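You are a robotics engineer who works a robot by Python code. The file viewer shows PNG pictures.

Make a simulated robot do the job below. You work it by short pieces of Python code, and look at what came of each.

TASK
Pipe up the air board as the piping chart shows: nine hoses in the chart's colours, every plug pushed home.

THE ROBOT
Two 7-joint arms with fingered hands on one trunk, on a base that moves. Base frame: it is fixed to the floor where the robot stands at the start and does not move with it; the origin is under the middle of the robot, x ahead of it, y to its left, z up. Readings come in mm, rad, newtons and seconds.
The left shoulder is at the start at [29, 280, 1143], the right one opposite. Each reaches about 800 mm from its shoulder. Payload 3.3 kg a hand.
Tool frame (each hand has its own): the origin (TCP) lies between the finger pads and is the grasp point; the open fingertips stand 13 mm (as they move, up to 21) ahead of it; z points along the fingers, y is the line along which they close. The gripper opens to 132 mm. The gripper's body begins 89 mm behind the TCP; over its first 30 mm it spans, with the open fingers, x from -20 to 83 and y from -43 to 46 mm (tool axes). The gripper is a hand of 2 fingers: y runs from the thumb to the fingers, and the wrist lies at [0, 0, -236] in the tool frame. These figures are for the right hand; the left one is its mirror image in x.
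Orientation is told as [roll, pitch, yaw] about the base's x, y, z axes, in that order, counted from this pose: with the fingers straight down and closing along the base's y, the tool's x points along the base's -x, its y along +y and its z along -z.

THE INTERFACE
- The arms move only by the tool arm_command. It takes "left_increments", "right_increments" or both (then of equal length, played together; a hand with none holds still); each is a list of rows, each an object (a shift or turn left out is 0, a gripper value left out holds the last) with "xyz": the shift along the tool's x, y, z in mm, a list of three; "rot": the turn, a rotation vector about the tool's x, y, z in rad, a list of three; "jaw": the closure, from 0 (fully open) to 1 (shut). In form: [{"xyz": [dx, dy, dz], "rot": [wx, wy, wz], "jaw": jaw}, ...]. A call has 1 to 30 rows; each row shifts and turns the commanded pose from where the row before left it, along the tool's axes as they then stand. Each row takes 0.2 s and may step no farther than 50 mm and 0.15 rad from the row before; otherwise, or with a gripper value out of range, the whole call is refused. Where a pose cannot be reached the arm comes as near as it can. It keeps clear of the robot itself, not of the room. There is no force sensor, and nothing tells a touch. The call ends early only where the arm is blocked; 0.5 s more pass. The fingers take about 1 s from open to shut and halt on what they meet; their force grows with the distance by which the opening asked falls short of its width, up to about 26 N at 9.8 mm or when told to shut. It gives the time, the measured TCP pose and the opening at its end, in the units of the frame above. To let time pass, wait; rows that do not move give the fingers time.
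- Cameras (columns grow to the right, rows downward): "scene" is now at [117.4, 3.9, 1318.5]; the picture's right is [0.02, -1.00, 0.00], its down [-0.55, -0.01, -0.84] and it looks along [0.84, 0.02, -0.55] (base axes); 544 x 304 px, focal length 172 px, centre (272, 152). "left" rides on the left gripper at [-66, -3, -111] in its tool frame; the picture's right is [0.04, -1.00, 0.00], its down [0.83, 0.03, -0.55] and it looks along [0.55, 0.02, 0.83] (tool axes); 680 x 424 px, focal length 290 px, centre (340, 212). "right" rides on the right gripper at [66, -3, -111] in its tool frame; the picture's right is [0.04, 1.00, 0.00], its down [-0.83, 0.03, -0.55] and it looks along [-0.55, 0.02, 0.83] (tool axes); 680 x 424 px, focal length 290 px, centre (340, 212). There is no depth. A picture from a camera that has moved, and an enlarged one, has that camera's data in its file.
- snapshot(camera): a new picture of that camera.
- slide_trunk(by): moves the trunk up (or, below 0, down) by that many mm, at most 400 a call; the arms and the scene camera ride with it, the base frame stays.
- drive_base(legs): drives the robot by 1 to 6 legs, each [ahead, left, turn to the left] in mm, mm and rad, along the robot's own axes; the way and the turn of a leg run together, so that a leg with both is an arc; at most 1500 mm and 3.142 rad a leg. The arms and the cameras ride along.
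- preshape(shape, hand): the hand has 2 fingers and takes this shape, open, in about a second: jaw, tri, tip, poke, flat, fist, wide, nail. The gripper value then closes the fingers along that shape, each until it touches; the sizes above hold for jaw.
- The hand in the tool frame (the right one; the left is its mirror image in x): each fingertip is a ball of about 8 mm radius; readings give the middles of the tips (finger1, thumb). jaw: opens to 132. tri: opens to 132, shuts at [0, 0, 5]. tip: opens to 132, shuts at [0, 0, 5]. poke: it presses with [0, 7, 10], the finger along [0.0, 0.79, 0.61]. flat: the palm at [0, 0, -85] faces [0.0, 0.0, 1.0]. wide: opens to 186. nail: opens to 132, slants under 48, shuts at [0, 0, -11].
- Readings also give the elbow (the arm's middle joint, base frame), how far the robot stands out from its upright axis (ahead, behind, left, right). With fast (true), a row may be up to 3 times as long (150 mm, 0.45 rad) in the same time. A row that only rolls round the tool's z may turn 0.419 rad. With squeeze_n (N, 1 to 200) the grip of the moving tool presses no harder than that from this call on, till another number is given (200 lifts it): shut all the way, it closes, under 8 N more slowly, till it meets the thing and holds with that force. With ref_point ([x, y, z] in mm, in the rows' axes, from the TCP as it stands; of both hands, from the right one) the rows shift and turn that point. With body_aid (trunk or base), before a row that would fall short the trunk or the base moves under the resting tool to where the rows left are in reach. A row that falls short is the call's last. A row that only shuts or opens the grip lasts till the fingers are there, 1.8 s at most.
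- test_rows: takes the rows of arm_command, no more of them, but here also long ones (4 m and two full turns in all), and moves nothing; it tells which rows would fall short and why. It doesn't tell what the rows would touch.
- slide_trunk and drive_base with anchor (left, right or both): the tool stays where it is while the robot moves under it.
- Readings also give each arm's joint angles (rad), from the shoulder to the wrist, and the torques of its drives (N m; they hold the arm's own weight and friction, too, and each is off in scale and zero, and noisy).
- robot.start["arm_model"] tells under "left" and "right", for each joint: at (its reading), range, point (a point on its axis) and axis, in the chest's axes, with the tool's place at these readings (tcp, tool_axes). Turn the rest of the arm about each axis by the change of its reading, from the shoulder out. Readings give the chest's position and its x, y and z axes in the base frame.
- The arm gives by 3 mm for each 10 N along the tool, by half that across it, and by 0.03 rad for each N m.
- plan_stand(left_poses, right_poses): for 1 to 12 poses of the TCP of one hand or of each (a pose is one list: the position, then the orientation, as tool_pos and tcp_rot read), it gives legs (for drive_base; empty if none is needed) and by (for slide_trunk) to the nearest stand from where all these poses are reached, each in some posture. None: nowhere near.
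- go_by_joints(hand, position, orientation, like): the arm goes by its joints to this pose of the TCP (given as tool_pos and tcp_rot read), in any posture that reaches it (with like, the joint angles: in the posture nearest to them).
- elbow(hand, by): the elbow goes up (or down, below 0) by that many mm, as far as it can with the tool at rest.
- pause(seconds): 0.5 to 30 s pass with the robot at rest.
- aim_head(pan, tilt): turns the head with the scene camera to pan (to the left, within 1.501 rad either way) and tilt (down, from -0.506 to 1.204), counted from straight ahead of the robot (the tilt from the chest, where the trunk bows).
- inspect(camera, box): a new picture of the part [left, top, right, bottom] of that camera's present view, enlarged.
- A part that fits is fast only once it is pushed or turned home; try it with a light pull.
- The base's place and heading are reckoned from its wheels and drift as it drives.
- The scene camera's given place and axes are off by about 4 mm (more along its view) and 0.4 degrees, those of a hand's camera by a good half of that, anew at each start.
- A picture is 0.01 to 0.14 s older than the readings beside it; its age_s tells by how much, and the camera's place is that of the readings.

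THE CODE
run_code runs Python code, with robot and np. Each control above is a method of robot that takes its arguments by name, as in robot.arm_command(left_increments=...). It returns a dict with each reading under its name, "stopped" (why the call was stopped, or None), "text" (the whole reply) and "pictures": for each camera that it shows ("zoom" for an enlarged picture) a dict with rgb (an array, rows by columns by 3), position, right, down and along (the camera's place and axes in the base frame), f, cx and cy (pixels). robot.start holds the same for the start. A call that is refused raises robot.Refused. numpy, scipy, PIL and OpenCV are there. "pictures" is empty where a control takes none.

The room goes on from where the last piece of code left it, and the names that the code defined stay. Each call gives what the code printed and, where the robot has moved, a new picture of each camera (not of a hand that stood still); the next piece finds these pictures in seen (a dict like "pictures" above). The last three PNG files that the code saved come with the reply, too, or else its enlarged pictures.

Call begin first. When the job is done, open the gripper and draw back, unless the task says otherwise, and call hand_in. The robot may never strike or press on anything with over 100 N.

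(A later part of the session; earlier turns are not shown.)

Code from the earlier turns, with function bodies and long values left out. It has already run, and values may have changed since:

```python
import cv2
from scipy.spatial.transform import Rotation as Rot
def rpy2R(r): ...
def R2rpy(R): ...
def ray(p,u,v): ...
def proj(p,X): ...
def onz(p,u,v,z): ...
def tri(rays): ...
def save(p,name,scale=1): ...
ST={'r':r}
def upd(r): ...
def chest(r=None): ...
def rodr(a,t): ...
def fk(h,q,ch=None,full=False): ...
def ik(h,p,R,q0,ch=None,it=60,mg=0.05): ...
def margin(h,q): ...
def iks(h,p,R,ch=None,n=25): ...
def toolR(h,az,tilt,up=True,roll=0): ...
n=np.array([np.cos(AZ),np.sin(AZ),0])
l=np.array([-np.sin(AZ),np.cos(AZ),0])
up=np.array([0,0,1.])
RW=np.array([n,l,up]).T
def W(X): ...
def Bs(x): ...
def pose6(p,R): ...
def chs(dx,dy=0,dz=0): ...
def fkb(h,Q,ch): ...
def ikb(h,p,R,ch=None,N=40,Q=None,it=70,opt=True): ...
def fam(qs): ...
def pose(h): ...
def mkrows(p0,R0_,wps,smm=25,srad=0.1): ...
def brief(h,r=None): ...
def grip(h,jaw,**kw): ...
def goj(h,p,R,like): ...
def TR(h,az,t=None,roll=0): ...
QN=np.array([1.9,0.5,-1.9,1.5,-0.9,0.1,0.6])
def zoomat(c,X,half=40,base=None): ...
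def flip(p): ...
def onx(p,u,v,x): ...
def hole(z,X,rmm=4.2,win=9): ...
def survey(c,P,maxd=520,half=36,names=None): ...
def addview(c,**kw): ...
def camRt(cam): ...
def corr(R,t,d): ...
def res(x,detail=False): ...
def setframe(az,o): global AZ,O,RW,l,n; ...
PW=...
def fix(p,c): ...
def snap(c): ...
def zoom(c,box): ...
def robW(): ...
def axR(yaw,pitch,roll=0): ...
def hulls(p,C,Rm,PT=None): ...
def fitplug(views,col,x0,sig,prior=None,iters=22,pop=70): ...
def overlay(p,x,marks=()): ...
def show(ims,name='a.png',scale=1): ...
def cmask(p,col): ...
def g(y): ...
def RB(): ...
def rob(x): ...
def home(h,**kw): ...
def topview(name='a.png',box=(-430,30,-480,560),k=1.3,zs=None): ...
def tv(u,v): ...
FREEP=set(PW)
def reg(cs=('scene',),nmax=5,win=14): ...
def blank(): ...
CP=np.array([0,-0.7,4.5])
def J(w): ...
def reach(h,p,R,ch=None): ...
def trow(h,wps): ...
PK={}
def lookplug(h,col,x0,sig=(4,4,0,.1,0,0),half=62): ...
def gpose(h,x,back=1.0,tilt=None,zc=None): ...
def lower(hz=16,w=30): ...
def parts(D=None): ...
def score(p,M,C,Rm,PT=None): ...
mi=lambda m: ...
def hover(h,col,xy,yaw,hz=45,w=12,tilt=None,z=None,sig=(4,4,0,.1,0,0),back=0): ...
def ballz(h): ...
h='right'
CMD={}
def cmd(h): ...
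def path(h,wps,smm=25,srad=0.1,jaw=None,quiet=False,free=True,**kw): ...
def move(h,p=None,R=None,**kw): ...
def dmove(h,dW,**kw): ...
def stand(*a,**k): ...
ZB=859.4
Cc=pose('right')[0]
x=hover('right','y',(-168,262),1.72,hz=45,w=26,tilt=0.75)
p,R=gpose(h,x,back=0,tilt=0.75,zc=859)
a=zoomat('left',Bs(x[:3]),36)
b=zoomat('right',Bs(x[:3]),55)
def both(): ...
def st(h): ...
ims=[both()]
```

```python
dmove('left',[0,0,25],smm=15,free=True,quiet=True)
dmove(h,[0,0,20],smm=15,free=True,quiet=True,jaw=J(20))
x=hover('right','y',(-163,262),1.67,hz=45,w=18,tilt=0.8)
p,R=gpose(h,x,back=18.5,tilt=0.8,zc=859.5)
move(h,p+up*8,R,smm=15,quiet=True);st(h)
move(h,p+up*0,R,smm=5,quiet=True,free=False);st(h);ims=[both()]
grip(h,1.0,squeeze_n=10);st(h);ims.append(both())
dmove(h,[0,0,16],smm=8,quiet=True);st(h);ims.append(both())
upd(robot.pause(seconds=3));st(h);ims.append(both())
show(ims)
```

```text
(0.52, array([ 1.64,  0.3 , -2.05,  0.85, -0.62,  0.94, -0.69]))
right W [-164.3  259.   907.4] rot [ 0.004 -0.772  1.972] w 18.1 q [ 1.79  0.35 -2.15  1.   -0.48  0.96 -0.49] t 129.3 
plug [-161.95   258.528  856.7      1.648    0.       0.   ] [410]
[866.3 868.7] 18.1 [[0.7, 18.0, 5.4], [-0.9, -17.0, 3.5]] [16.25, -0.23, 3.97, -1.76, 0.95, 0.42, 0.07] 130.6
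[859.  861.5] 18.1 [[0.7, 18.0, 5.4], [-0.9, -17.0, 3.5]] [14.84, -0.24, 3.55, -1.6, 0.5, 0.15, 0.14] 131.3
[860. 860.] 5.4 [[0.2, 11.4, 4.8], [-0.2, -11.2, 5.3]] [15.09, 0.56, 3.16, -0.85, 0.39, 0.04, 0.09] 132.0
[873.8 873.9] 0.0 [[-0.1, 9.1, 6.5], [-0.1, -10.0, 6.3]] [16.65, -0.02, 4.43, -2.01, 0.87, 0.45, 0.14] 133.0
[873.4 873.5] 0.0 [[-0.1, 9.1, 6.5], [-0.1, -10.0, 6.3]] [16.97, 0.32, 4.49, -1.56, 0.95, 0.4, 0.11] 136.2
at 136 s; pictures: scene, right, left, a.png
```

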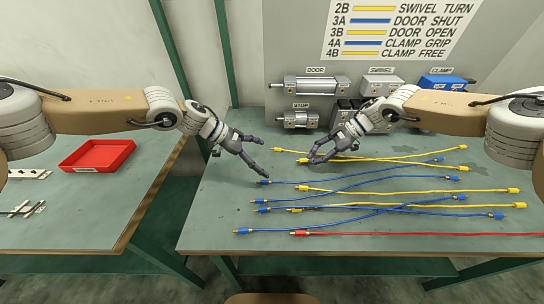

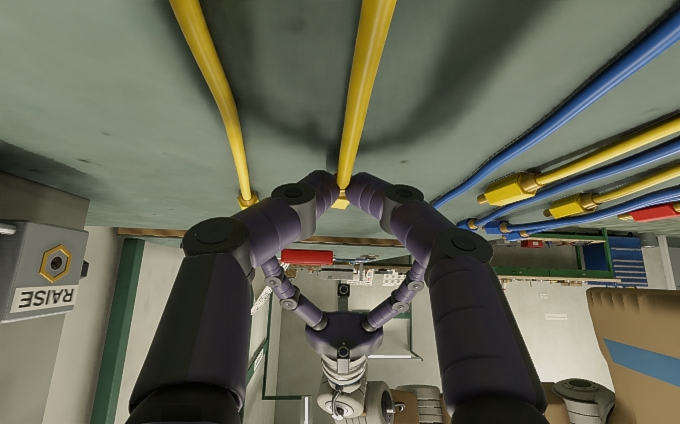

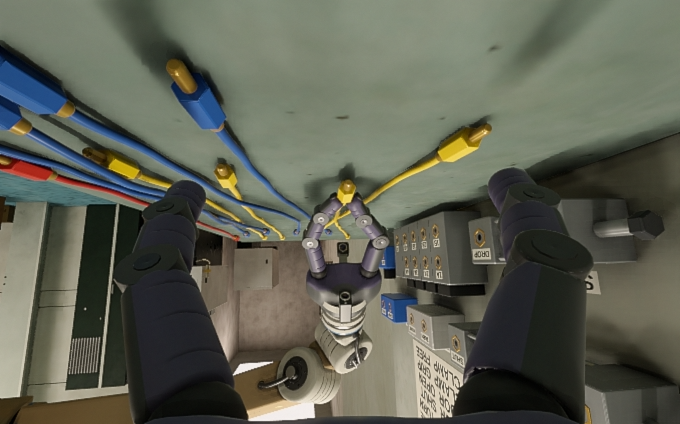

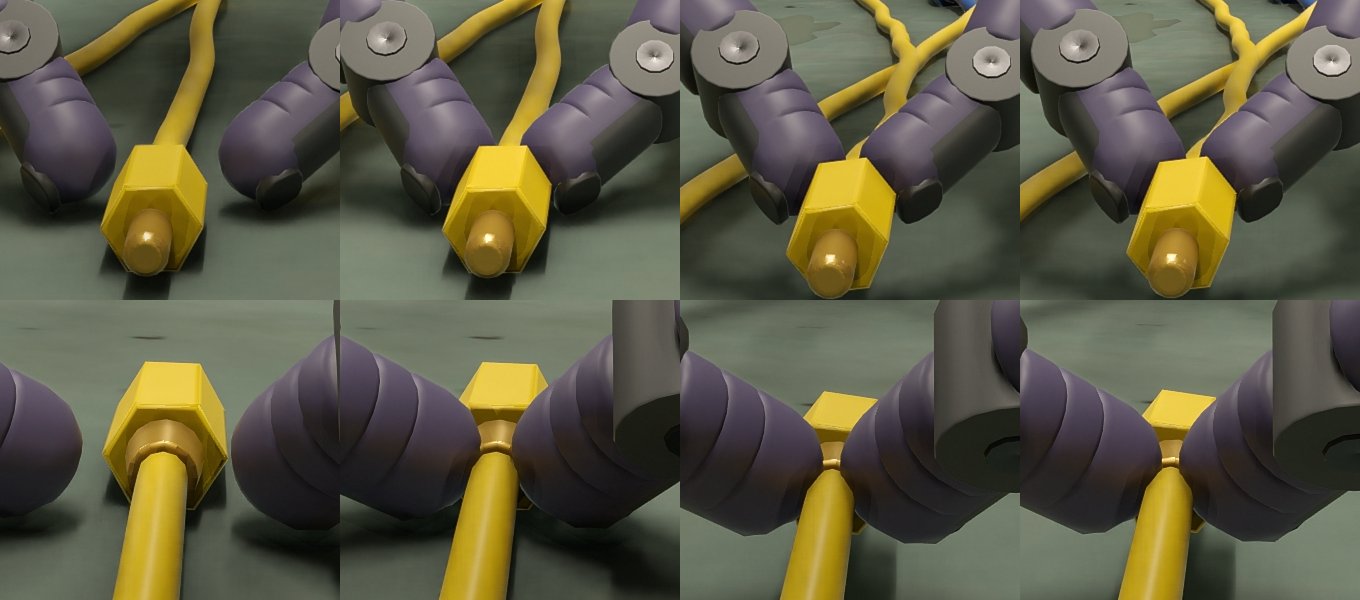

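```python
cp,cR=chest();d=Bs([-692,-480,0])-RB()[0]
for xx in (-692,-665):
    d=Bs([xx,-480,0])-RB()[0];q=ikb('left',Bs([-72,-345,863]),TR('left',-1.3,0.8),ch=(cp+d,cR),Q=QN);print(q)
grip(h,1.0,squeeze_n=20);st(h)
dmove(h,[0,0,35],smm=10,quiet=True,free=True);st(h)
move('left',Bs([-200,450,960]),TR('left',-1.2,0.75),quiet=True)
R=TR(h,0,0.85);path(h,[(Bs([-150,240,920]),TR(h,0.8,0.85)),(Bs([-95,210,912])-R@CP,R)],smm=15,srad=0.08);st(h)
move('left',Bs([-110,420,920]),TR('left',-1.25,0.7))
Cc=Bs([-65,210,909]);a=zoomat('left',Cc,50);b=zoomat('right',Cc,55);show([flip(a),flip(b)])
```

```text
[array([ 1.569,  0.172, -2.188,  0.45 , -0.321,  0.997, -0.252])]
[array([ 1.603,  0.343, -1.94 ,  0.792, -0.592,  0.735, -0.463])]
[873.4 873.7] 0.0 [[-0.1, 9.1, 6.5], [-0.5, -9.0, 6.5]] [16.95, 0.61, 4.56, -1.71, 0.93, 0.37, 0.09] 136.6
[909.  910.1] 0.0 [[0.4, 8.2, 7.2], [-0.5, -9.0, 6.5]] [16.92, -0.38, 4.53, -1.96, 0.95, 0.45, 0.14] 138.0
right W [-97.8 210.5 914.2] rot [-0.005 -0.722  0.307] w 0.0 q [ 1.82  0.28 -1.86  1.51 -1.1  -0.47  1.2 ] t 144.8 
[908.5 910. ] 0.0 [[0.4, 8.2, 7.2], [-0.1, -11.0, 5.7]] [15.34, 1.23, 5.29, -0.47, 0.58, -0.44, 0.11] 144.8
left W [-109.9  419.7  918.6] rot [0.002 0.874 2.197] w 130.1 q [ 1.73  0.38 -1.99  1.14 -0.36  0.52 -0.11] t 146.3
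at 146 s; pictures: scene, right, left, a.png
```

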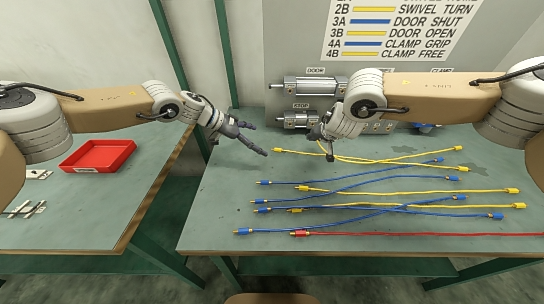

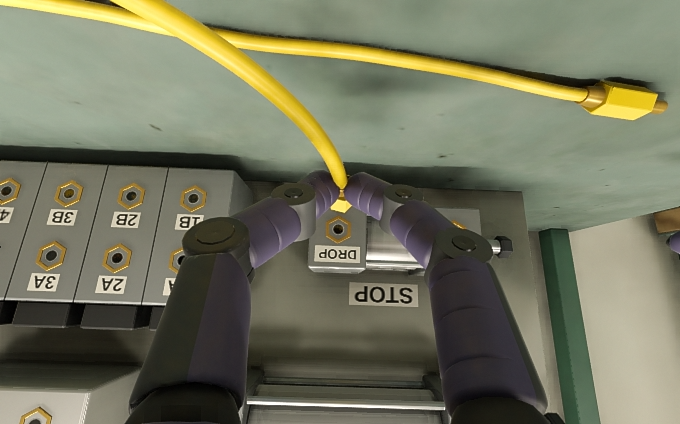

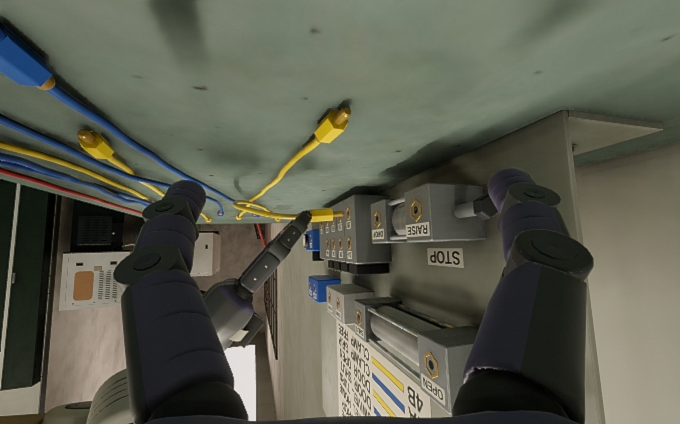

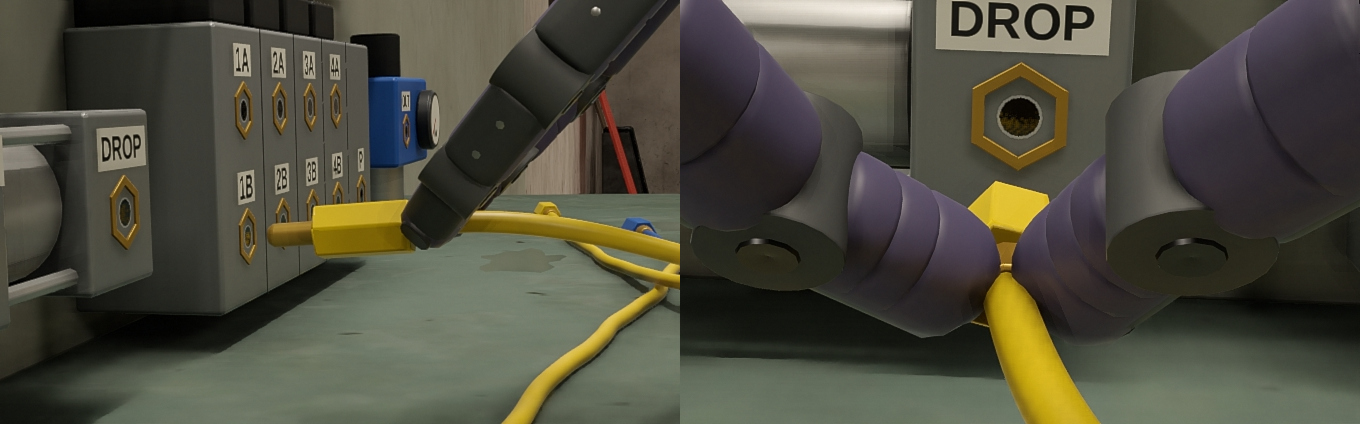

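```python
from scipy.signal import fftconvolve
def findport(z,k,win=7):
    X=Bs(PW[k]);H,Wd=z['rgb'].shape[:2];s=z['f']/((X-z['position'])@z['along']);u,v=proj(z,X);w=int(12*s)+2
    def poly(r_,N,ph,dx=0):
        t=ph+np.arange(N)*2*np.pi/N;uv=proj(z,X+np.outer(r_*np.cos(t),l)+np.outer(r_*np.sin(t),up)+n*dx)-[int(u),int(v)]+w-0.5
        m=np.zeros((2*w+1,2*w+1),np.uint8);cv2.fillConvexPoly(m,np.round(uv*16).astype(np.int32),255,cv2.LINE_AA,4);return m/255.
    o2,o,i=poly(11.3,6,np.pi/2),poly(9.8,6,np.pi/2,-0.3),poly(7.2,6,np.pi/2,-0.3);d=poly(3.7,24,0);e=poly(4.8,24,0)
    nm=lambda m:m/max(m.sum(),1)
    im=cv2.GaussianBlur(z['rgb'],(0,0),0.8).astype(np.float32);R,G,B=im[...,0],im[...,1],im[...,2];S=R+G+B+12
    br=np.clip(((R-B)/S-0.08)/0.15,0,1)*(G/(R+1)>0.5);lg=np.log(S)
    c1=fftconvolve(br,(nm(o-i)-0.5*nm(o2-o)-0.5*nm(np.clip(i-e,0,1)))[::-1,::-1],'same');c2=fftconvolve(lg,(nm(e-d)-nm(d))[::-1,::-1],'same')
    cc=c1+0.5*np.clip(c2,-1,1.3);yy,xx=np.mgrid[:H,:Wd];cc[np.hypot(xx-u,yy-v)>win*s]=-9
    j,i_=np.unravel_index(np.argmax(cc),cc.shape)
    return np.array([i_+u-int(u),j+v-int(v)]),float(cc[j,i_])
def anchor(z,k,thr=0.45):
    uv,q=findport(z,k);o,d=ray(z,*uv);X=Bs(PW[k]);sh=(X-o)-d*((X-o)@d)
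    if q>thr: z['position']=z['position']+sh
    z['sh']=sh if q>thr else None
    return (sh@RW).round(1),round(q,2)
TIP=28.15
def tipof(x): return x[:3]+TIP*(RW.T@axR(*x[3:])[:,0])
def pinch(h):
    p,R=pose(h);return p+R@np.mean(ST['r'][h+'_fingertips'],0)
oth=lambda h:'left' if h=='right' else 'right'
print(anchor(a,'DROP'),anchor(b,'DROP'))
c0=W(pinch(h));print(c0)
x,s_=fitplug([a,b],'y',[c0[0]+20,c0[1],c0[2]-4,0,-0.05,0.52],[3,2,3,.08,.1,.2]);print(x,s_,tipof(x)-PW['DROP'])
show([overlay(a,x,[Bs(PW['DROP'])]),overlay(b,x,[Bs(PW['DROP'])])])
```

```text
(array([-0.3, -0.2,  0.6]), 0.71) (array([-0.1, -1. , -0.7]), 1.06)
[-93.147 209.327 909.666]
[-70.693 209.855 905.016  -0.069  -0.088  -0.033] [312, 67] [-42.717  -2.07   -6.848]
at 146 s; pictures: a.png
```

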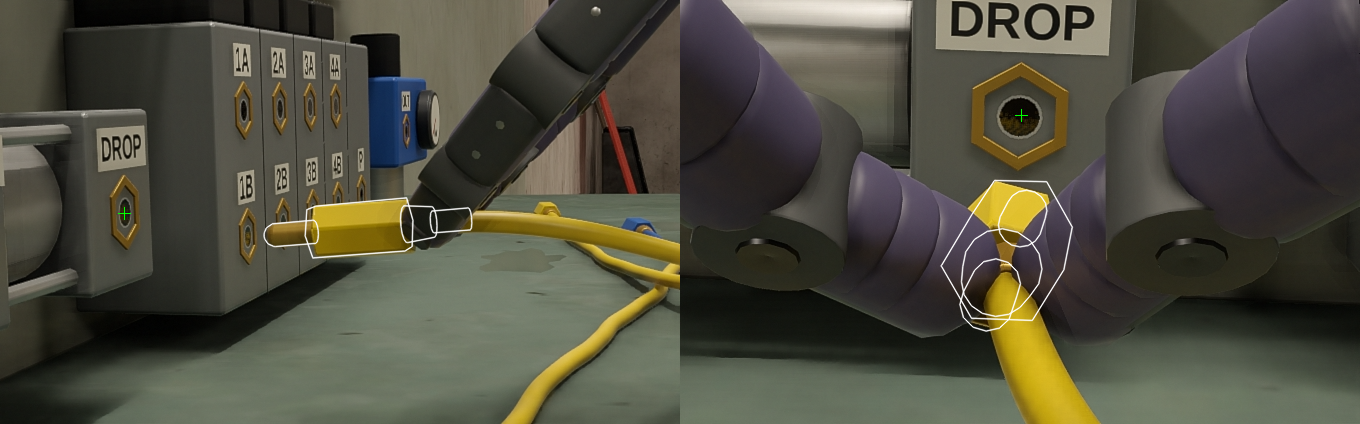

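```python
def fingermask(z,h,rad=9.0):
    p,R=pose(h);m=np.zeros(z['rgb'].shape[:2],np.uint8);off=z.get('sh') if z['cam']==h else None
    for t,sg_ in zip(ST['r'][h+'_fingertips'],(1,-1)):
        for d,r_ in [(k_,rad) for k_ in np.arange(0,34,2.)]+[(-4,rad-2)]:
            X=p+R@(np.array(t)+d*np.array([0,sg_*0.72,-0.69]) if d>=0 else np.array(t)+[0,0,4])+(0 if off is None else off)
            u,v=proj(z,X);cv2.circle(m,(int(u),int(v)),int(r_*z['f']/((X-z['position'])@z['along'])),255,-1)
    z['unk']=m>0
_cm=cmask
def cmask(p,col):
    M=_cm(p,col)
    if 'unk' in p:
        im=cv2.GaussianBlur(p['rgb'],(0,0),0.7).astype(np.float32);mx=im.max(2);sat=(mx-im.min(2))/(mx+1);strong=(sat>0.55)&(mx>90)
        M=[np.where(p['unk']&~(strong&(m>0)),0,m).astype(np.float32) for m in M]
    return M
def fitmulti(views,col,x0,sig,prior=None,rolls=(-0.35,0,0.35),**kw):
    res_=[]
    for ro in rolls:
        x1=np.array(x0,float);x1[5]=ro;x,s_=fitplug(views,col,x1,sig,prior,**kw)
        res_.append((sum(score(p,cmask(p,col),Bs(x[:3]),axR(*x[3:])) for p in views)-(prior(x) if prior else 0),x,s_))
    res_.sort(key=lambda t:-t[0])
    for t in res_: print('   ',round(t[0],1),t[1],'tip',tipof(t[1]).round(1))
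    return res_[0][1]
for z in (a,b): fingermask(z,h)
def pinchprior(c0,w=1.0):
    def f(x):
        ax=RW.T@axR(*x[3:])[:,0];d=c0-(x[:3]-21*ax);return w*(d[1]**2/2+max(0,abs(d[0])-3)**2/2+max(0,abs(d[2]-3)-3)**2/2)
    return f
x=fitmulti([a,b],'y',[c0[0]+22,c0[1],c0[2]-4,0,-0.08,0],[2,1.5,2,.05,.05,.15],pinchprior(c0))
M=cmask(b,'y')
show([overlay(a,x,[Bs(PW['DROP'])])[:,:500],overlay(b,x,[Bs(PW['DROP'])])[:,140:540],mi(M[0])[:,140:540]])
```

```text
489.2 [-72.393 209.616 904.63    0.054  -0.054   0.135] tip [-44.3 211.1 903.1]
    489.2 [-72.379 209.572 904.672   0.056  -0.055   0.144] tip [-44.3 211.1 903.1]
    488.5 [-72.421 209.634 904.643   0.052  -0.053  -0.922] tip [-44.3 211.1 903.2]
at 146 s; pictures: a.png
```

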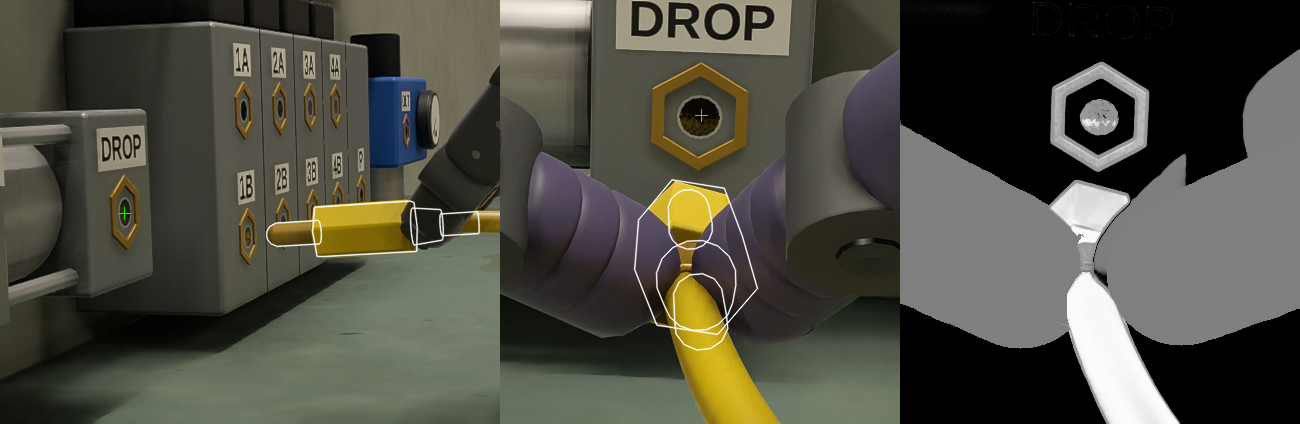

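```python
IN={}
def measure(h,k,col,x0=None,showit=True,multi=True):
    o=oth(h);c0=W(pinch(h));Cc=Bs(c0+[25,0,0]);Pk=Bs(PW[k]);mid=(Cc+Pk)/2
    cams_=[]
    for c in (o,h):
        base=snap(c);sep=np.abs(proj(base,Cc-25*n)-proj(base,Pk));half=max(36 if c==o else 50,sep[0]/2*0.62+14,sep[1]/2+22)
        z=zoomat(c,mid-(8*n if c==o else 0),half,base);an=anchor(z,k);fingermask(z,h);cams_.append(z);print('  anchor',c,an)
    if x0 is None:
        x0=[c0[0]+21,c0[1],c0[2]-4,0,-0.03,0];sig=[2,1.5,2.5,.06,.08,.15]
    else: sig=[1.2,1,1.2,.04,.04,.15]
    x=fitmulti(cams_,col,x0,sig,pinchprior(c0,0.5),rolls=(-0.3,0.25) if multi else (x0[5],))
    IN.update(h=h,k=k,col=col,x=x,views=cams_);print('tip-port',(tipof(x)-PW[k]).round(1),'yaw,pitch',x[3:5],'pinch-centre',(c0-x[:3]).round(1))
    if showit: show([overlay(cams_[0],x,[Pk]),overlay(cams_[1],x,[Pk])[:,140:540]])
    return x
def tiltof(R): return float(np.arcsin(-R[2,2]))
def align(gap,rot=1.0,off=(0,0),smm=8):
    h,k,x=IN['h'],IN['k'],IN['x'];p,R=cmd(h);t=tiltof(R);dp=np.clip(-x[4]*rot,t-1.25,t-0.66);dy=-x[3]*rot
    Q=RW@Rot.from_euler('ZY',[dy,-dp]).as_matrix()@RW.T;T=Bs(tipof(x));T1=Bs(PW[k]+[-gap,off[0],off[1]])
    path(h,[(T1+Q@(p-T),Q@R)],smm=smm,srad=0.05,free=False,quiet=True)
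    x1=x.copy();x1[3]+=dy;x1[4]+=dp;x1[:3]=W(T1)-TIP*(RW.T@axR(*x1[3:])[:,0]);IN['x']=x1;print('tilt',round(tiltof(Q@R),2));return x1
IN.update(h='right',k='DROP',col='y',x=x)
x1=align(20);x=measure('right','DROP','y',x1)
```

```text
tilt 0.8
  anchor left (array([-1.5, -0.7, -0.3]), 0.74)
  anchor right (array([-0.2, -1.2, -0.9]), 0.93)
    482.1 [-47.894 209.314 909.274  -0.006  -0.001   0.158] tip [-19.7 209.1 909.2]
    482.1 [-47.915 209.356 909.272  -0.006  -0.001   0.151] tip [-19.8 209.2 909.3]
tip-port [-19.7  -0.9  -0.2] yaw,pitch [-0.006 -0.001] pinch-centre [-21.2   2.1   4.2]
at 148 s; pictures: scene, right, a.png
```

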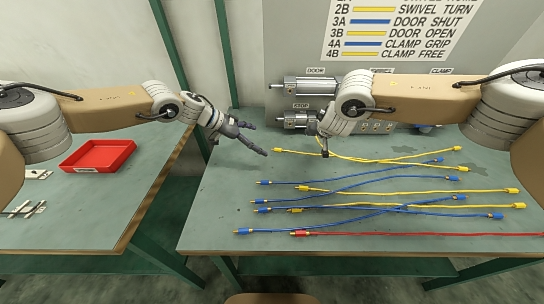

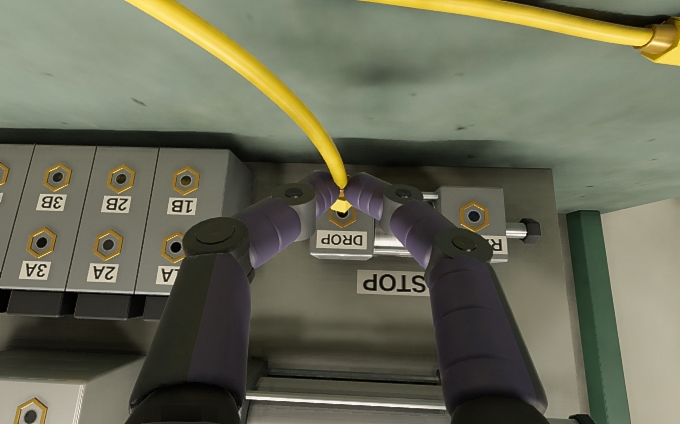

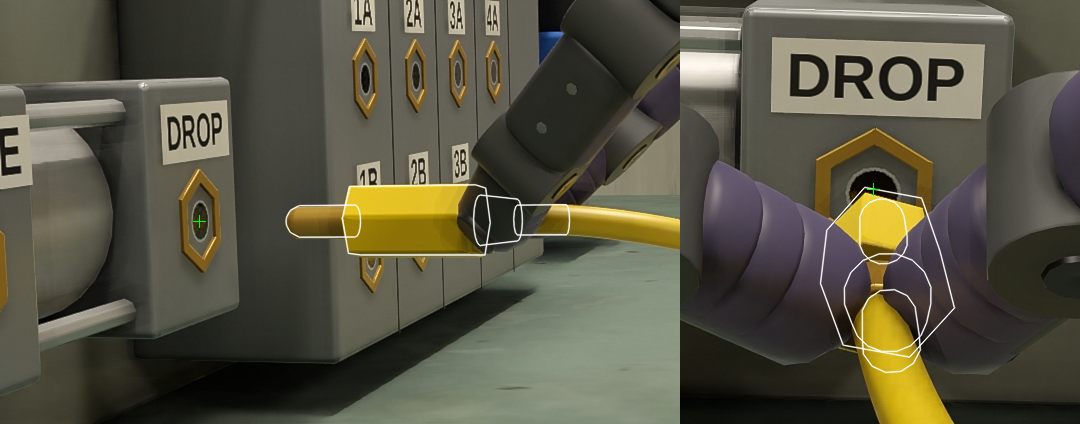

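```python
def force(h,t0):
    q=ST['r'][h+'_joint angles'];p,R,P,A=fk(h,q,full=True);Jm=np.cross(A,p-P)/1000;dt=np.array(ST['r'][h+'_joint torques'])-t0
    wt=1/np.array([.6,.5,.5,.4,.15,.15,.1]);return (np.linalg.lstsq(Jm*wt[:,None],dt*wt,rcond=None)[0]@RW).round(1)
def side(h,k,half=36):
    z=zoomat(oth(h),Bs(PW[k]+[-22,0,0]),half);return z
align(3,rot=0,off=(-0.2,0));ims=[flip(side(h,'DROP'))[90:330,100:580]];T0=np.array(ST['r'][h+'_joint torques'])
for d in (5,5,5):
    dmove(h,[d,0,0],smm=2.5,quiet=True);print((W(pinch(h))-PW['DROP']).round(1),force(h,T0),ST['r'][h+'_fingertips']);ims.append(flip(side(h,'DROP'))[90:330,100:580])
save(np.vstack([np.hstack(ims[:2]),np.hstack(ims[2:])]),'a.png')
```

```text
tilt 0.8
[-48.7   2.3   3.5] [ 0.1  0.3 -0.5] [[0.4, 8.2, 7.2], [-0.1, -11.0, 5.7]]
[-44.5   2.    5. ] [ 4.3 -0.5 -0.4] [[0.4, 8.2, 7.2], [-0.1, -9.1, 6.2]]
[-40.3   3.4   6.6] [ 8.1 -1.4 -0.9] [[-0.1, 8.0, 5.9], [-0.1, -9.1, 6.2]]
at 151 s; pictures: scene, right, a.png
```

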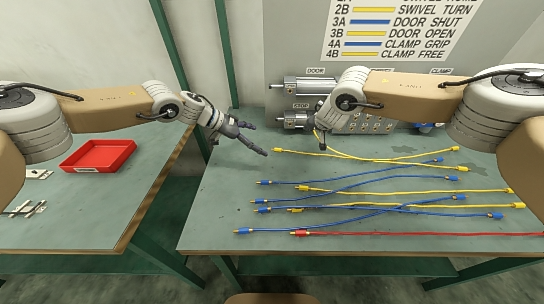

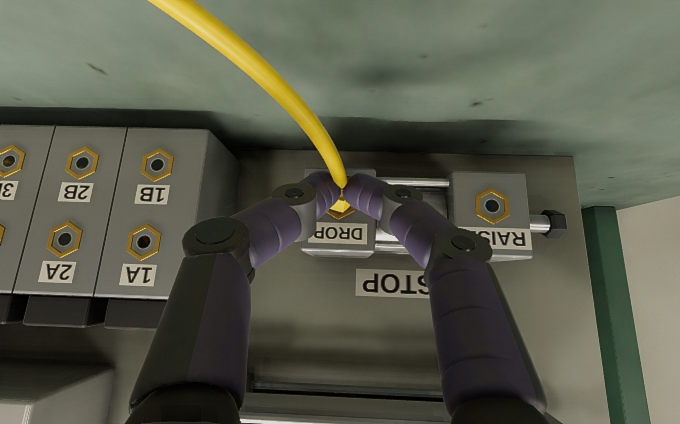

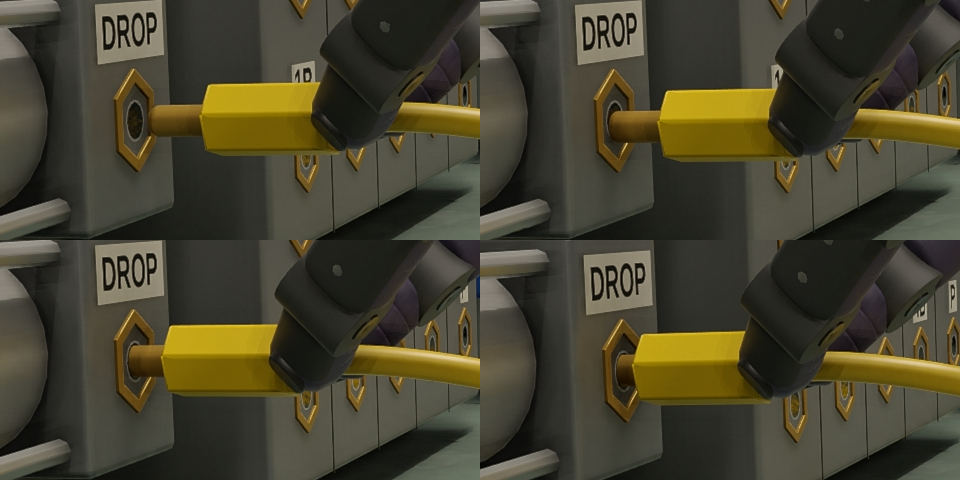

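```python
ims=[]
for d in (3,2.5,2,2):
    dmove(h,[d,0,-0.4],smm=2.5,quiet=True);F=force(h,T0);print((W(pinch(h))-PW['DROP']).round(1),F,ST['r'][h+'_fingertips']);ims.append(flip(side(h,'DROP'))[90:330,100:580])
    if F[0]>24: break
show(ims[:2],'a.png');show(ims[2:] or ims,'b.png')
```

```text
[-38.8   4.2   4.7] [11.5 -1.1 -0. ] [[-0.1, 8.0, 5.9], [-0.1, -9.1, 6.2]]
[-38.3   4.5   4.7] [15.1 -1.2 -0.4] [[-0.1, 8.0, 5.9], [-0.1, -9.1, 6.2]]
[-34.1   3.3   4.8] [13.5 -1.  -1.8] [[-0.1, 8.0, 5.9], [-0.1, -9.1, 6.2]]
[-34.    2.8   4.5] [18.1  0.7 -1.4] [[0.3, 6.4, 6.1], [-0.1, -9.1, 6.2]]
at 153 s; pictures: scene, right, a.png, b.png
```

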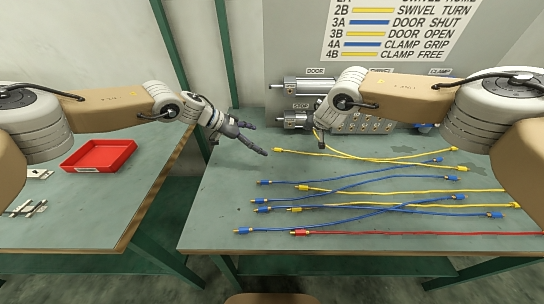

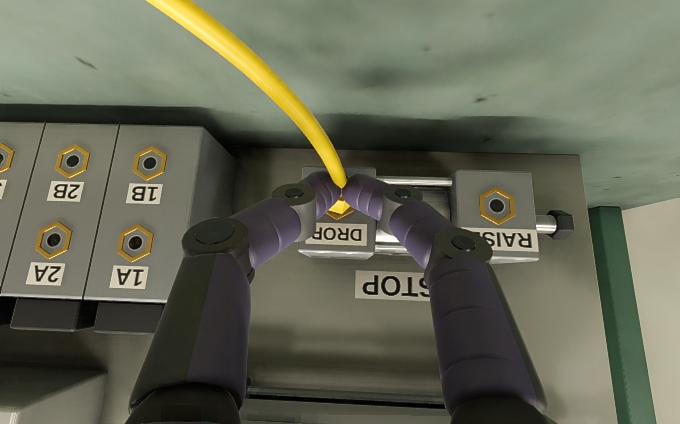

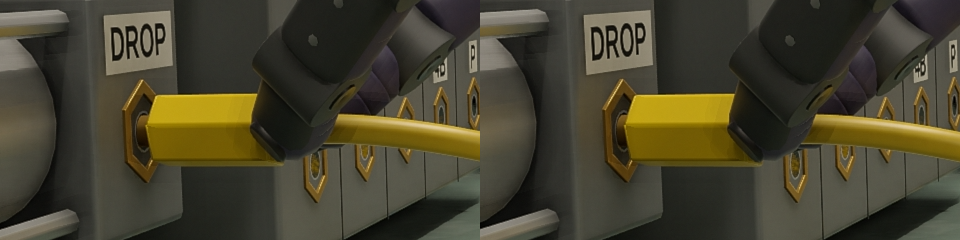

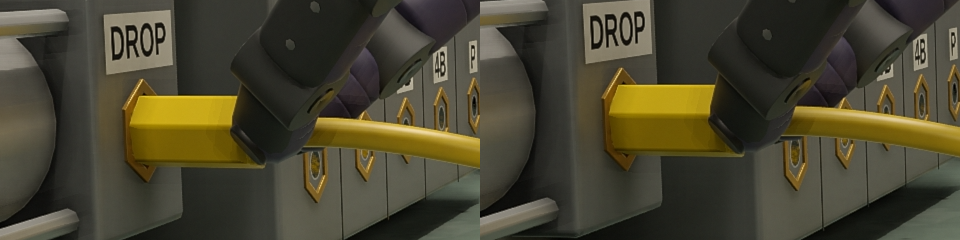

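```python
ims=[]
for d in (-6,-3):
    dmove(h,[d,0,0],smm=3,quiet=True);F=force(h,T0);print((W(pinch(h))-PW['DROP']).round(1),F,ST['r'][h+'_fingertips'])
ims.append(flip(side(h,'DROP'))[90:330,100:580])
dmove(h,[2,0,0],quiet=True);grip(h,J(24));dmove(h,[-25,0,40],smm=12,free=True)
z=side(h,'DROP');anchor(z,'DROP',9);x,s_=fitplug([z],'y',[-13.5,210,909.4,0,0,0.1],[1.5,0,1,0,.03,.2]);print(x,s_)
ims.append(overlay(z,x)[90:330,100:580]);show(ims);FREEP.discard('DROP')
```

```text
[-34.4   2.9   4.6] [ 3.4 -1.   1. ] [[0.2, 8.0, 6.2], [-0.1, -9.1, 6.2]]
[-35.7   1.7   2.7] [-1.7  0.1 -0.6] [[0.2, 7.0, 6.7], [-0.1, -9.1, 6.2]]
right W [-65.7 213.2 956.8] rot [-0.004 -0.782  0.251] w 24.1 q [ 1.86  0.22 -1.84  1.36 -1.12 -0.45  1.17] t 157.3 
[-10.859 210.    909.028   0.      0.021  -0.06 ] [462]
at 157 s; pictures: scene, right, a.png
```

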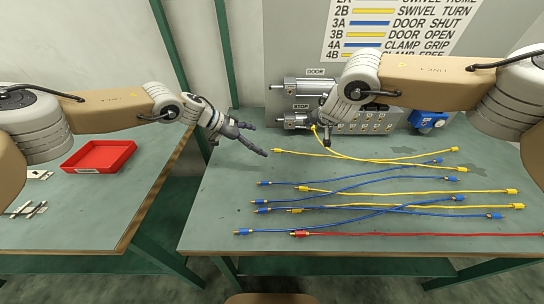

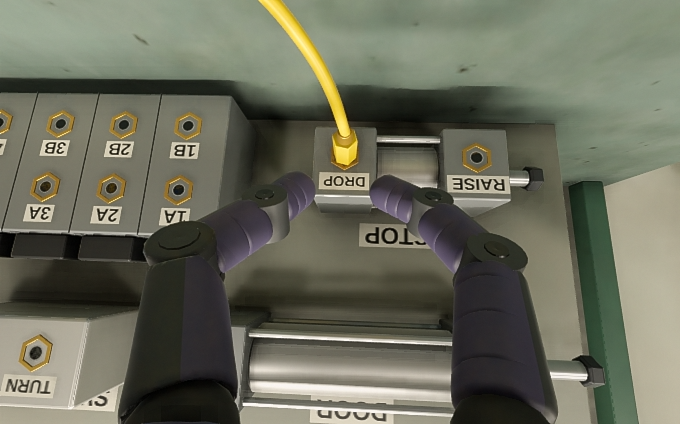

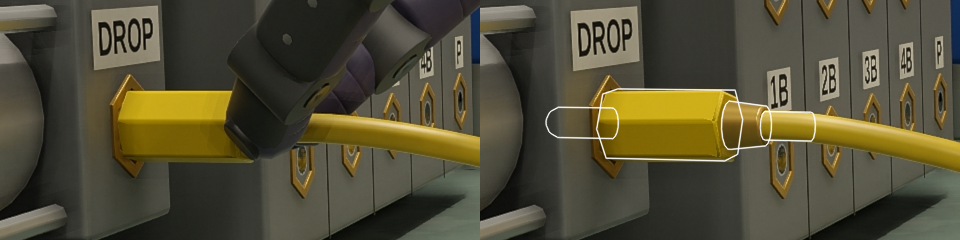

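```python
dmove('right',[-60,0,60],free=True,quiet=True)
home('left',quiet=True);home('right',quiet=True)
stand(58);topview();
```

```text
stand [-688.277   50.594    0.003] None
reg 5 [ 0.011 -5.397  0.   ] max res 0.2 robot [-688.28    56.102    0.002]
at 166 s; pictures: scene, right, left, a.png
```

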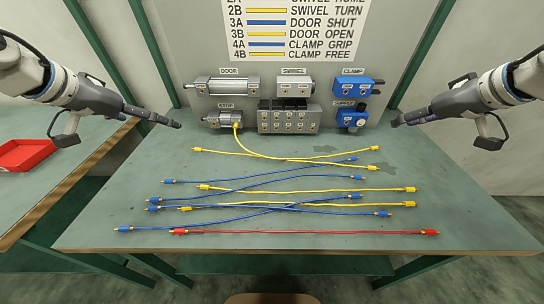

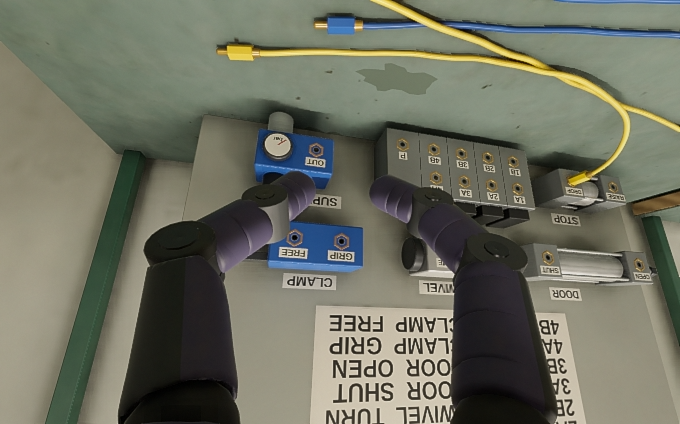

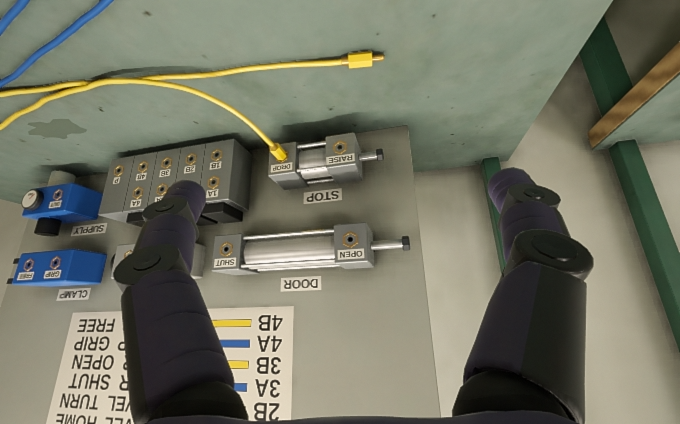

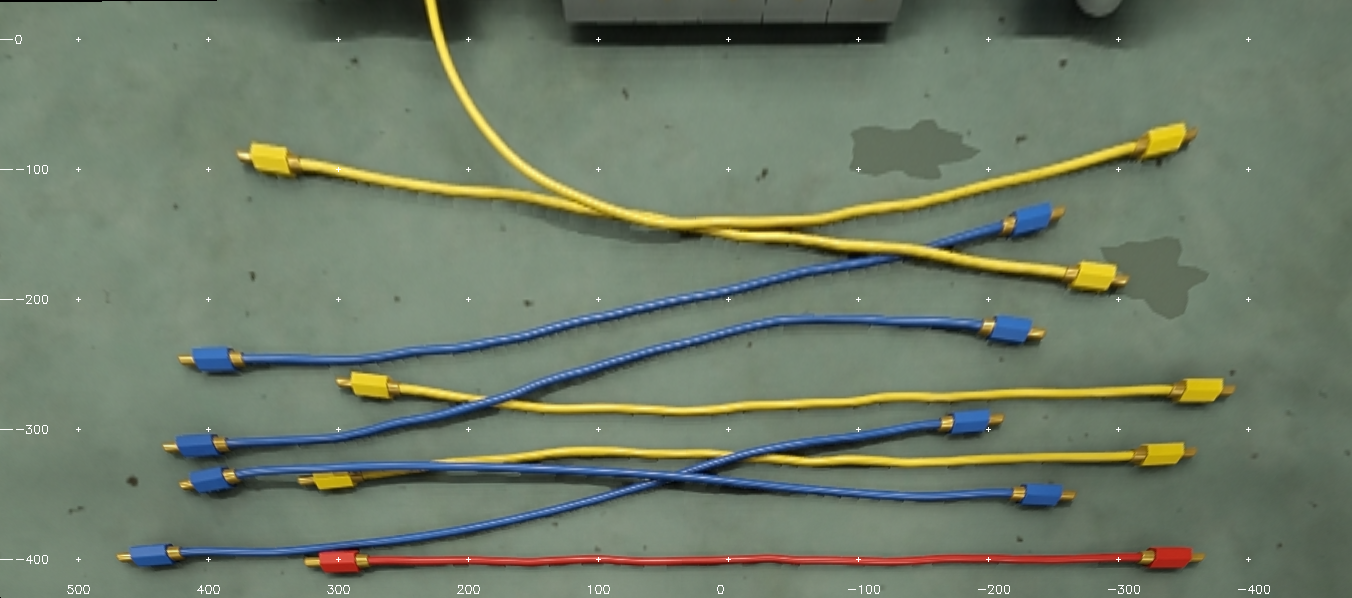

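```python
TILT=0.8
stand(-440,x=-675)
x=hover('left','y',tv(1163,140),-1.31,hz=50,w=10,back=10)
```

```text
stand [-677.899 -465.737    0.002] None
reg 5 [  2.513 -11.257   0.001] max res 0.1 robot [-680.879 -453.781    0.001]
(0.51, array([ 1.58,  0.23, -2.05,  0.63, -0.47,  0.84, -0.38]))
left W [ -79.1 -320.4  908.3] rot [-0.002  0.768  2.144] w 10.3 q [ 1.73  0.33 -2.1   0.82 -0.46  0.82 -0.28] t 172.6 
plug [ -81.826 -329.982  856.7     -1.356    0.       0.   ] [432]
at 173 s; pictures: scene, right, left, a.png
```

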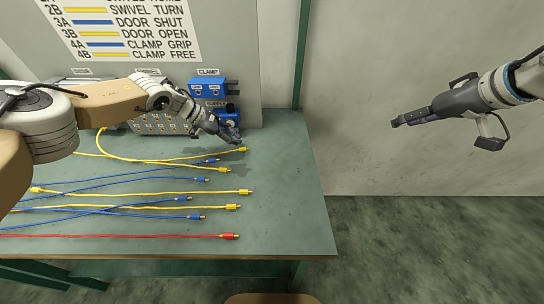

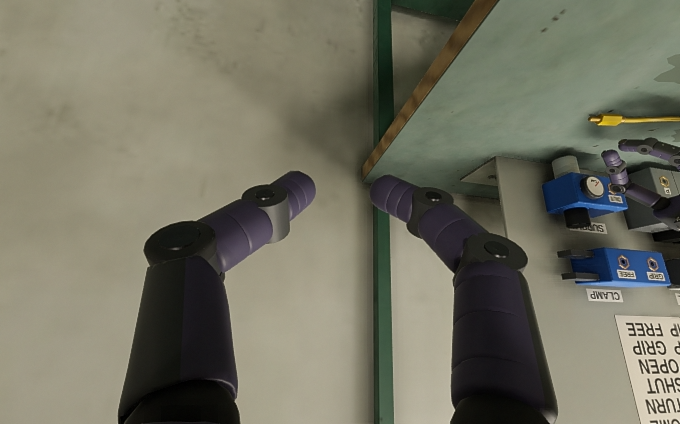

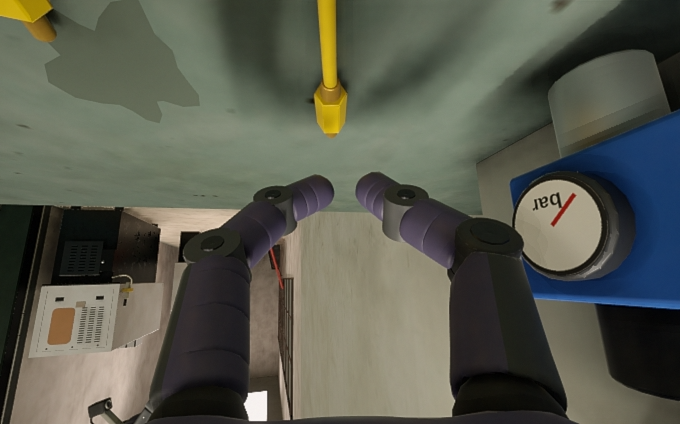

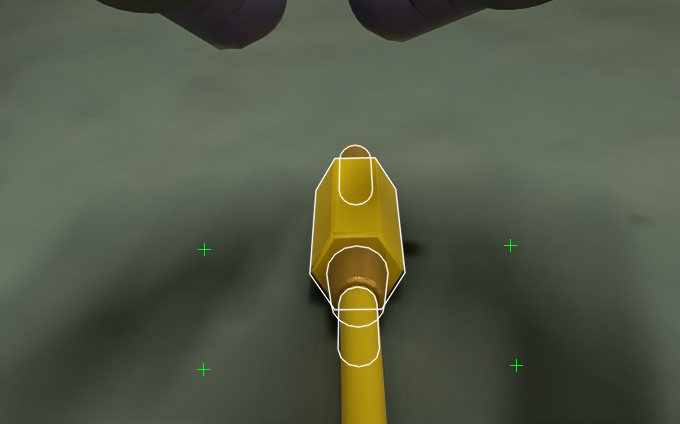

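```python
def pick(back0=27,back1=15.5,w=10,lift=40,sweep=0,dzc=0,sq=20):
    h,x,t=PK['h'],PK['x'],PK['tilt'];zb=ZB+dzc
    p,R=gpose(h,x,back=back0,tilt=t,zc=zb);move(h,p+up*13,R,smm=12,quiet=True,jaw=J(w))
    z=zoomat(h,Bs(x[:3]),55);fingermask(z,h);x2,s_=fitplug([z],PK['col'],x,[1.5,1.5,0,.03,0,0],iters=14)
    ax=RW.T@axR(x[3],0);d=(x2[:3]-x[:3])@ax;print('refit along,lateral',d[:2].round(1),s_);x=x.copy();x[:3]+=ax[:,1]*np.clip(d[1],-3,3)+ax[:,0]*np.clip(d[0],-3,3)*0.5
    T0=np.array(ST['r'][h+'_joint torques']);off=pinch(h)-(cmd(h)[0]+cmd(h)[1]@CP);off=np.clip(off,-2,2)*0.6
    p,R=gpose(h,x,back=back0,tilt=t,zc=zb);move(h,p-off+up*0.8,R,smm=5,quiet=True,free=False);print('down',ballz(h),force(h,T0))
    if sweep: grip(h,J(sweep));grip(h,J(w))
    p,R=gpose(h,x,back=back1,tilt=t,zc=zb);move(h,p-off+up*0.3,R,smm=4,quiet=True,free=False);F=force(h,T0);print('slid',ballz(h),F)
    if F[2]>-1.0 and ballz(h).mean()>zb+0.3: dmove(h,[0,0,-1.0],quiet=True);print('lower',ballz(h),force(h,T0))
    ims=[flip(zoomat(h,pinch(h),50))[40:400,160:520]]
    grip(h,1.0,squeeze_n=10);st(h)
    dmove(h,[0,0,12],smm=6,quiet=True);grip(h,1.0,squeeze_n=sq);dmove(h,[0,0,lift-12],smm=10,quiet=True,free=True);st(h)
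    ims.append(flip(zoomat(h,pinch(h),50))[40:400,160:520]);show(ims)
pick()
```

```text
refit along,lateral [-0.2  1.5] [258]
down [860.9 861.2] [-0.2  0.9  0.6]
slid [860.2 861.3] [-0.5  0.8 -1.3]
[860.2 860. ] 0.7 [[0.2, 11.6, 6.1], [-0.7, -7.7, 5.7]] [11.6, -0.34, 1.25, -0.9, 0.32, 0.34, 0.1] 176.7
[899.3 899.6] 0.0 [[0.2, 11.6, 6.1], [-0.4, -5.5, 5.2]] [13.94, -0.52, 2.11, -2.23, 0.92, 0.35, 0.12] 178.8
at 180 s; pictures: scene, left, a.png
```

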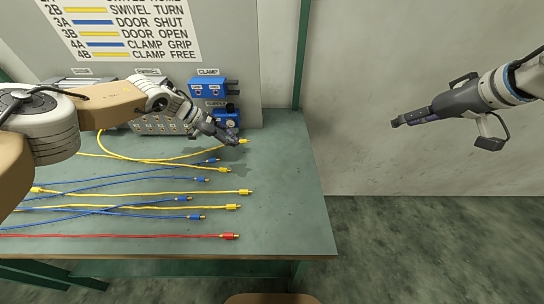

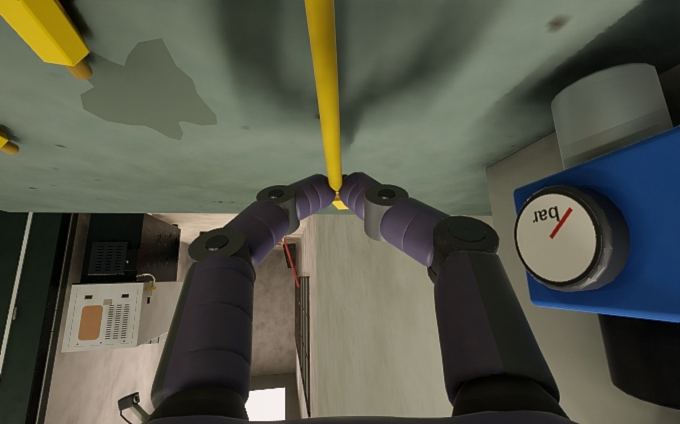

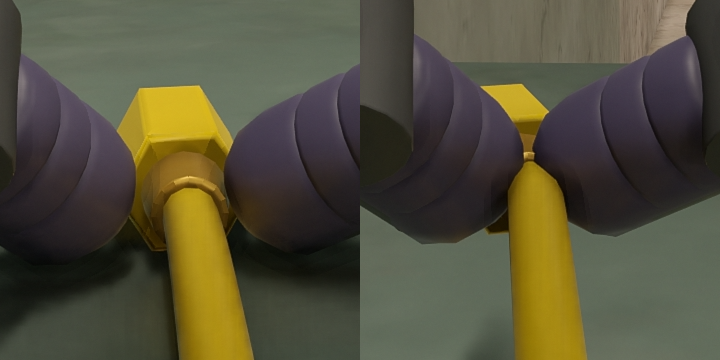

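```python
def present(h,k,gap=72,t=0.82,via=(),roll=0,**kw):
    R=TR(h,0,t,roll);kw.setdefault('smm',18);kw.setdefault('srad',0.09)
    return path(h,list(via)+[(Bs(PW[k]+[-gap,0,4])-R@CP,R)],**kw)
def observe(o,k,dx=-110,dy=215,dz=12,az=1.2,t=0.7,via=()):
    s=1 if o=='left' else -1;p=Bs(PW[k]+[dx,s*dy,dz]);R=TR(o,-s*az,t);print('obs reach',reach(o,p,R))
    return path(o,list(via)+[(p+up*50-n*30,R),(p,R)],smm=35,srad=0.13,jaw=J(70))
h='left'
path(h,[(Bs([-130,-280,930]),TR(h,-0.9)),(Bs([-150,-250,930]),TR(h,-0.6))],smm=15,srad=0.08)
stand(-130,x=-675);st(h)
present(h,'B1',via=[(Bs([-130,90,920]),TR(h,-0.2))])
observe('right','B1',dz=35)
x=measure(h,'B1','y')
```

```text
left W [-150.3 -251.1  927.7] rot [0.005 0.772 2.854] w 0.0 q [ 1.86  0.85 -1.92  1.91 -0.65 -0.23  0.4 ] t 185.4 
stand [-671.341 -124.624   -0.012] None
reg 5 [ 0.385  5.241 -0.   ] max res 0.2 robot [-671.67  -130.154   -0.011]
[923.7 924.4] 0.0 [[-0.3, 10.7, 6.3], [-0.4, -5.5, 5.2]] [9.69, -0.83, 3.49, -0.1, 1.16, -0.11, 0.13] 187.9
left W [-74.5  96.4 897.6] rot [-0.004  0.75  -2.839] w 0.0 q [ 1.8   0.53 -1.93  1.63 -0.94 -0.52  1.03] t 190.8 
obs reach (0.64, array([ 1.67,  0.24, -1.84,  1.16, -0.48,  0.32, -0.07]))
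right W [-110.6 -119.7  923.9] rot [-0.002 -0.871  1.514] w 69.6 q [ 1.71  0.26 -1.93  1.22 -0.39  0.31  0.  ] t 193.7 
  anchor right (array([ 0.4, -0.2,  0. ]), 0.77)
  anchor left (array([-0.3, -0.6, -1.3]), 1.02)
    434.2 [-51.37   93.371 888.365  -0.009  -0.06   -0.165] tip [-23.3  93.1 886.7]
    434.1 [-51.354  93.379 888.36   -0.01   -0.06   -0.167] tip [-23.3  93.1 886.7]
tip-port [-23.3  -2.9  -2.7] yaw,pitch [-0.009 -0.06 ] pinch-centre [-19.4   1.    5. ]
at 194 s; pictures: scene, right, left, a.png
```

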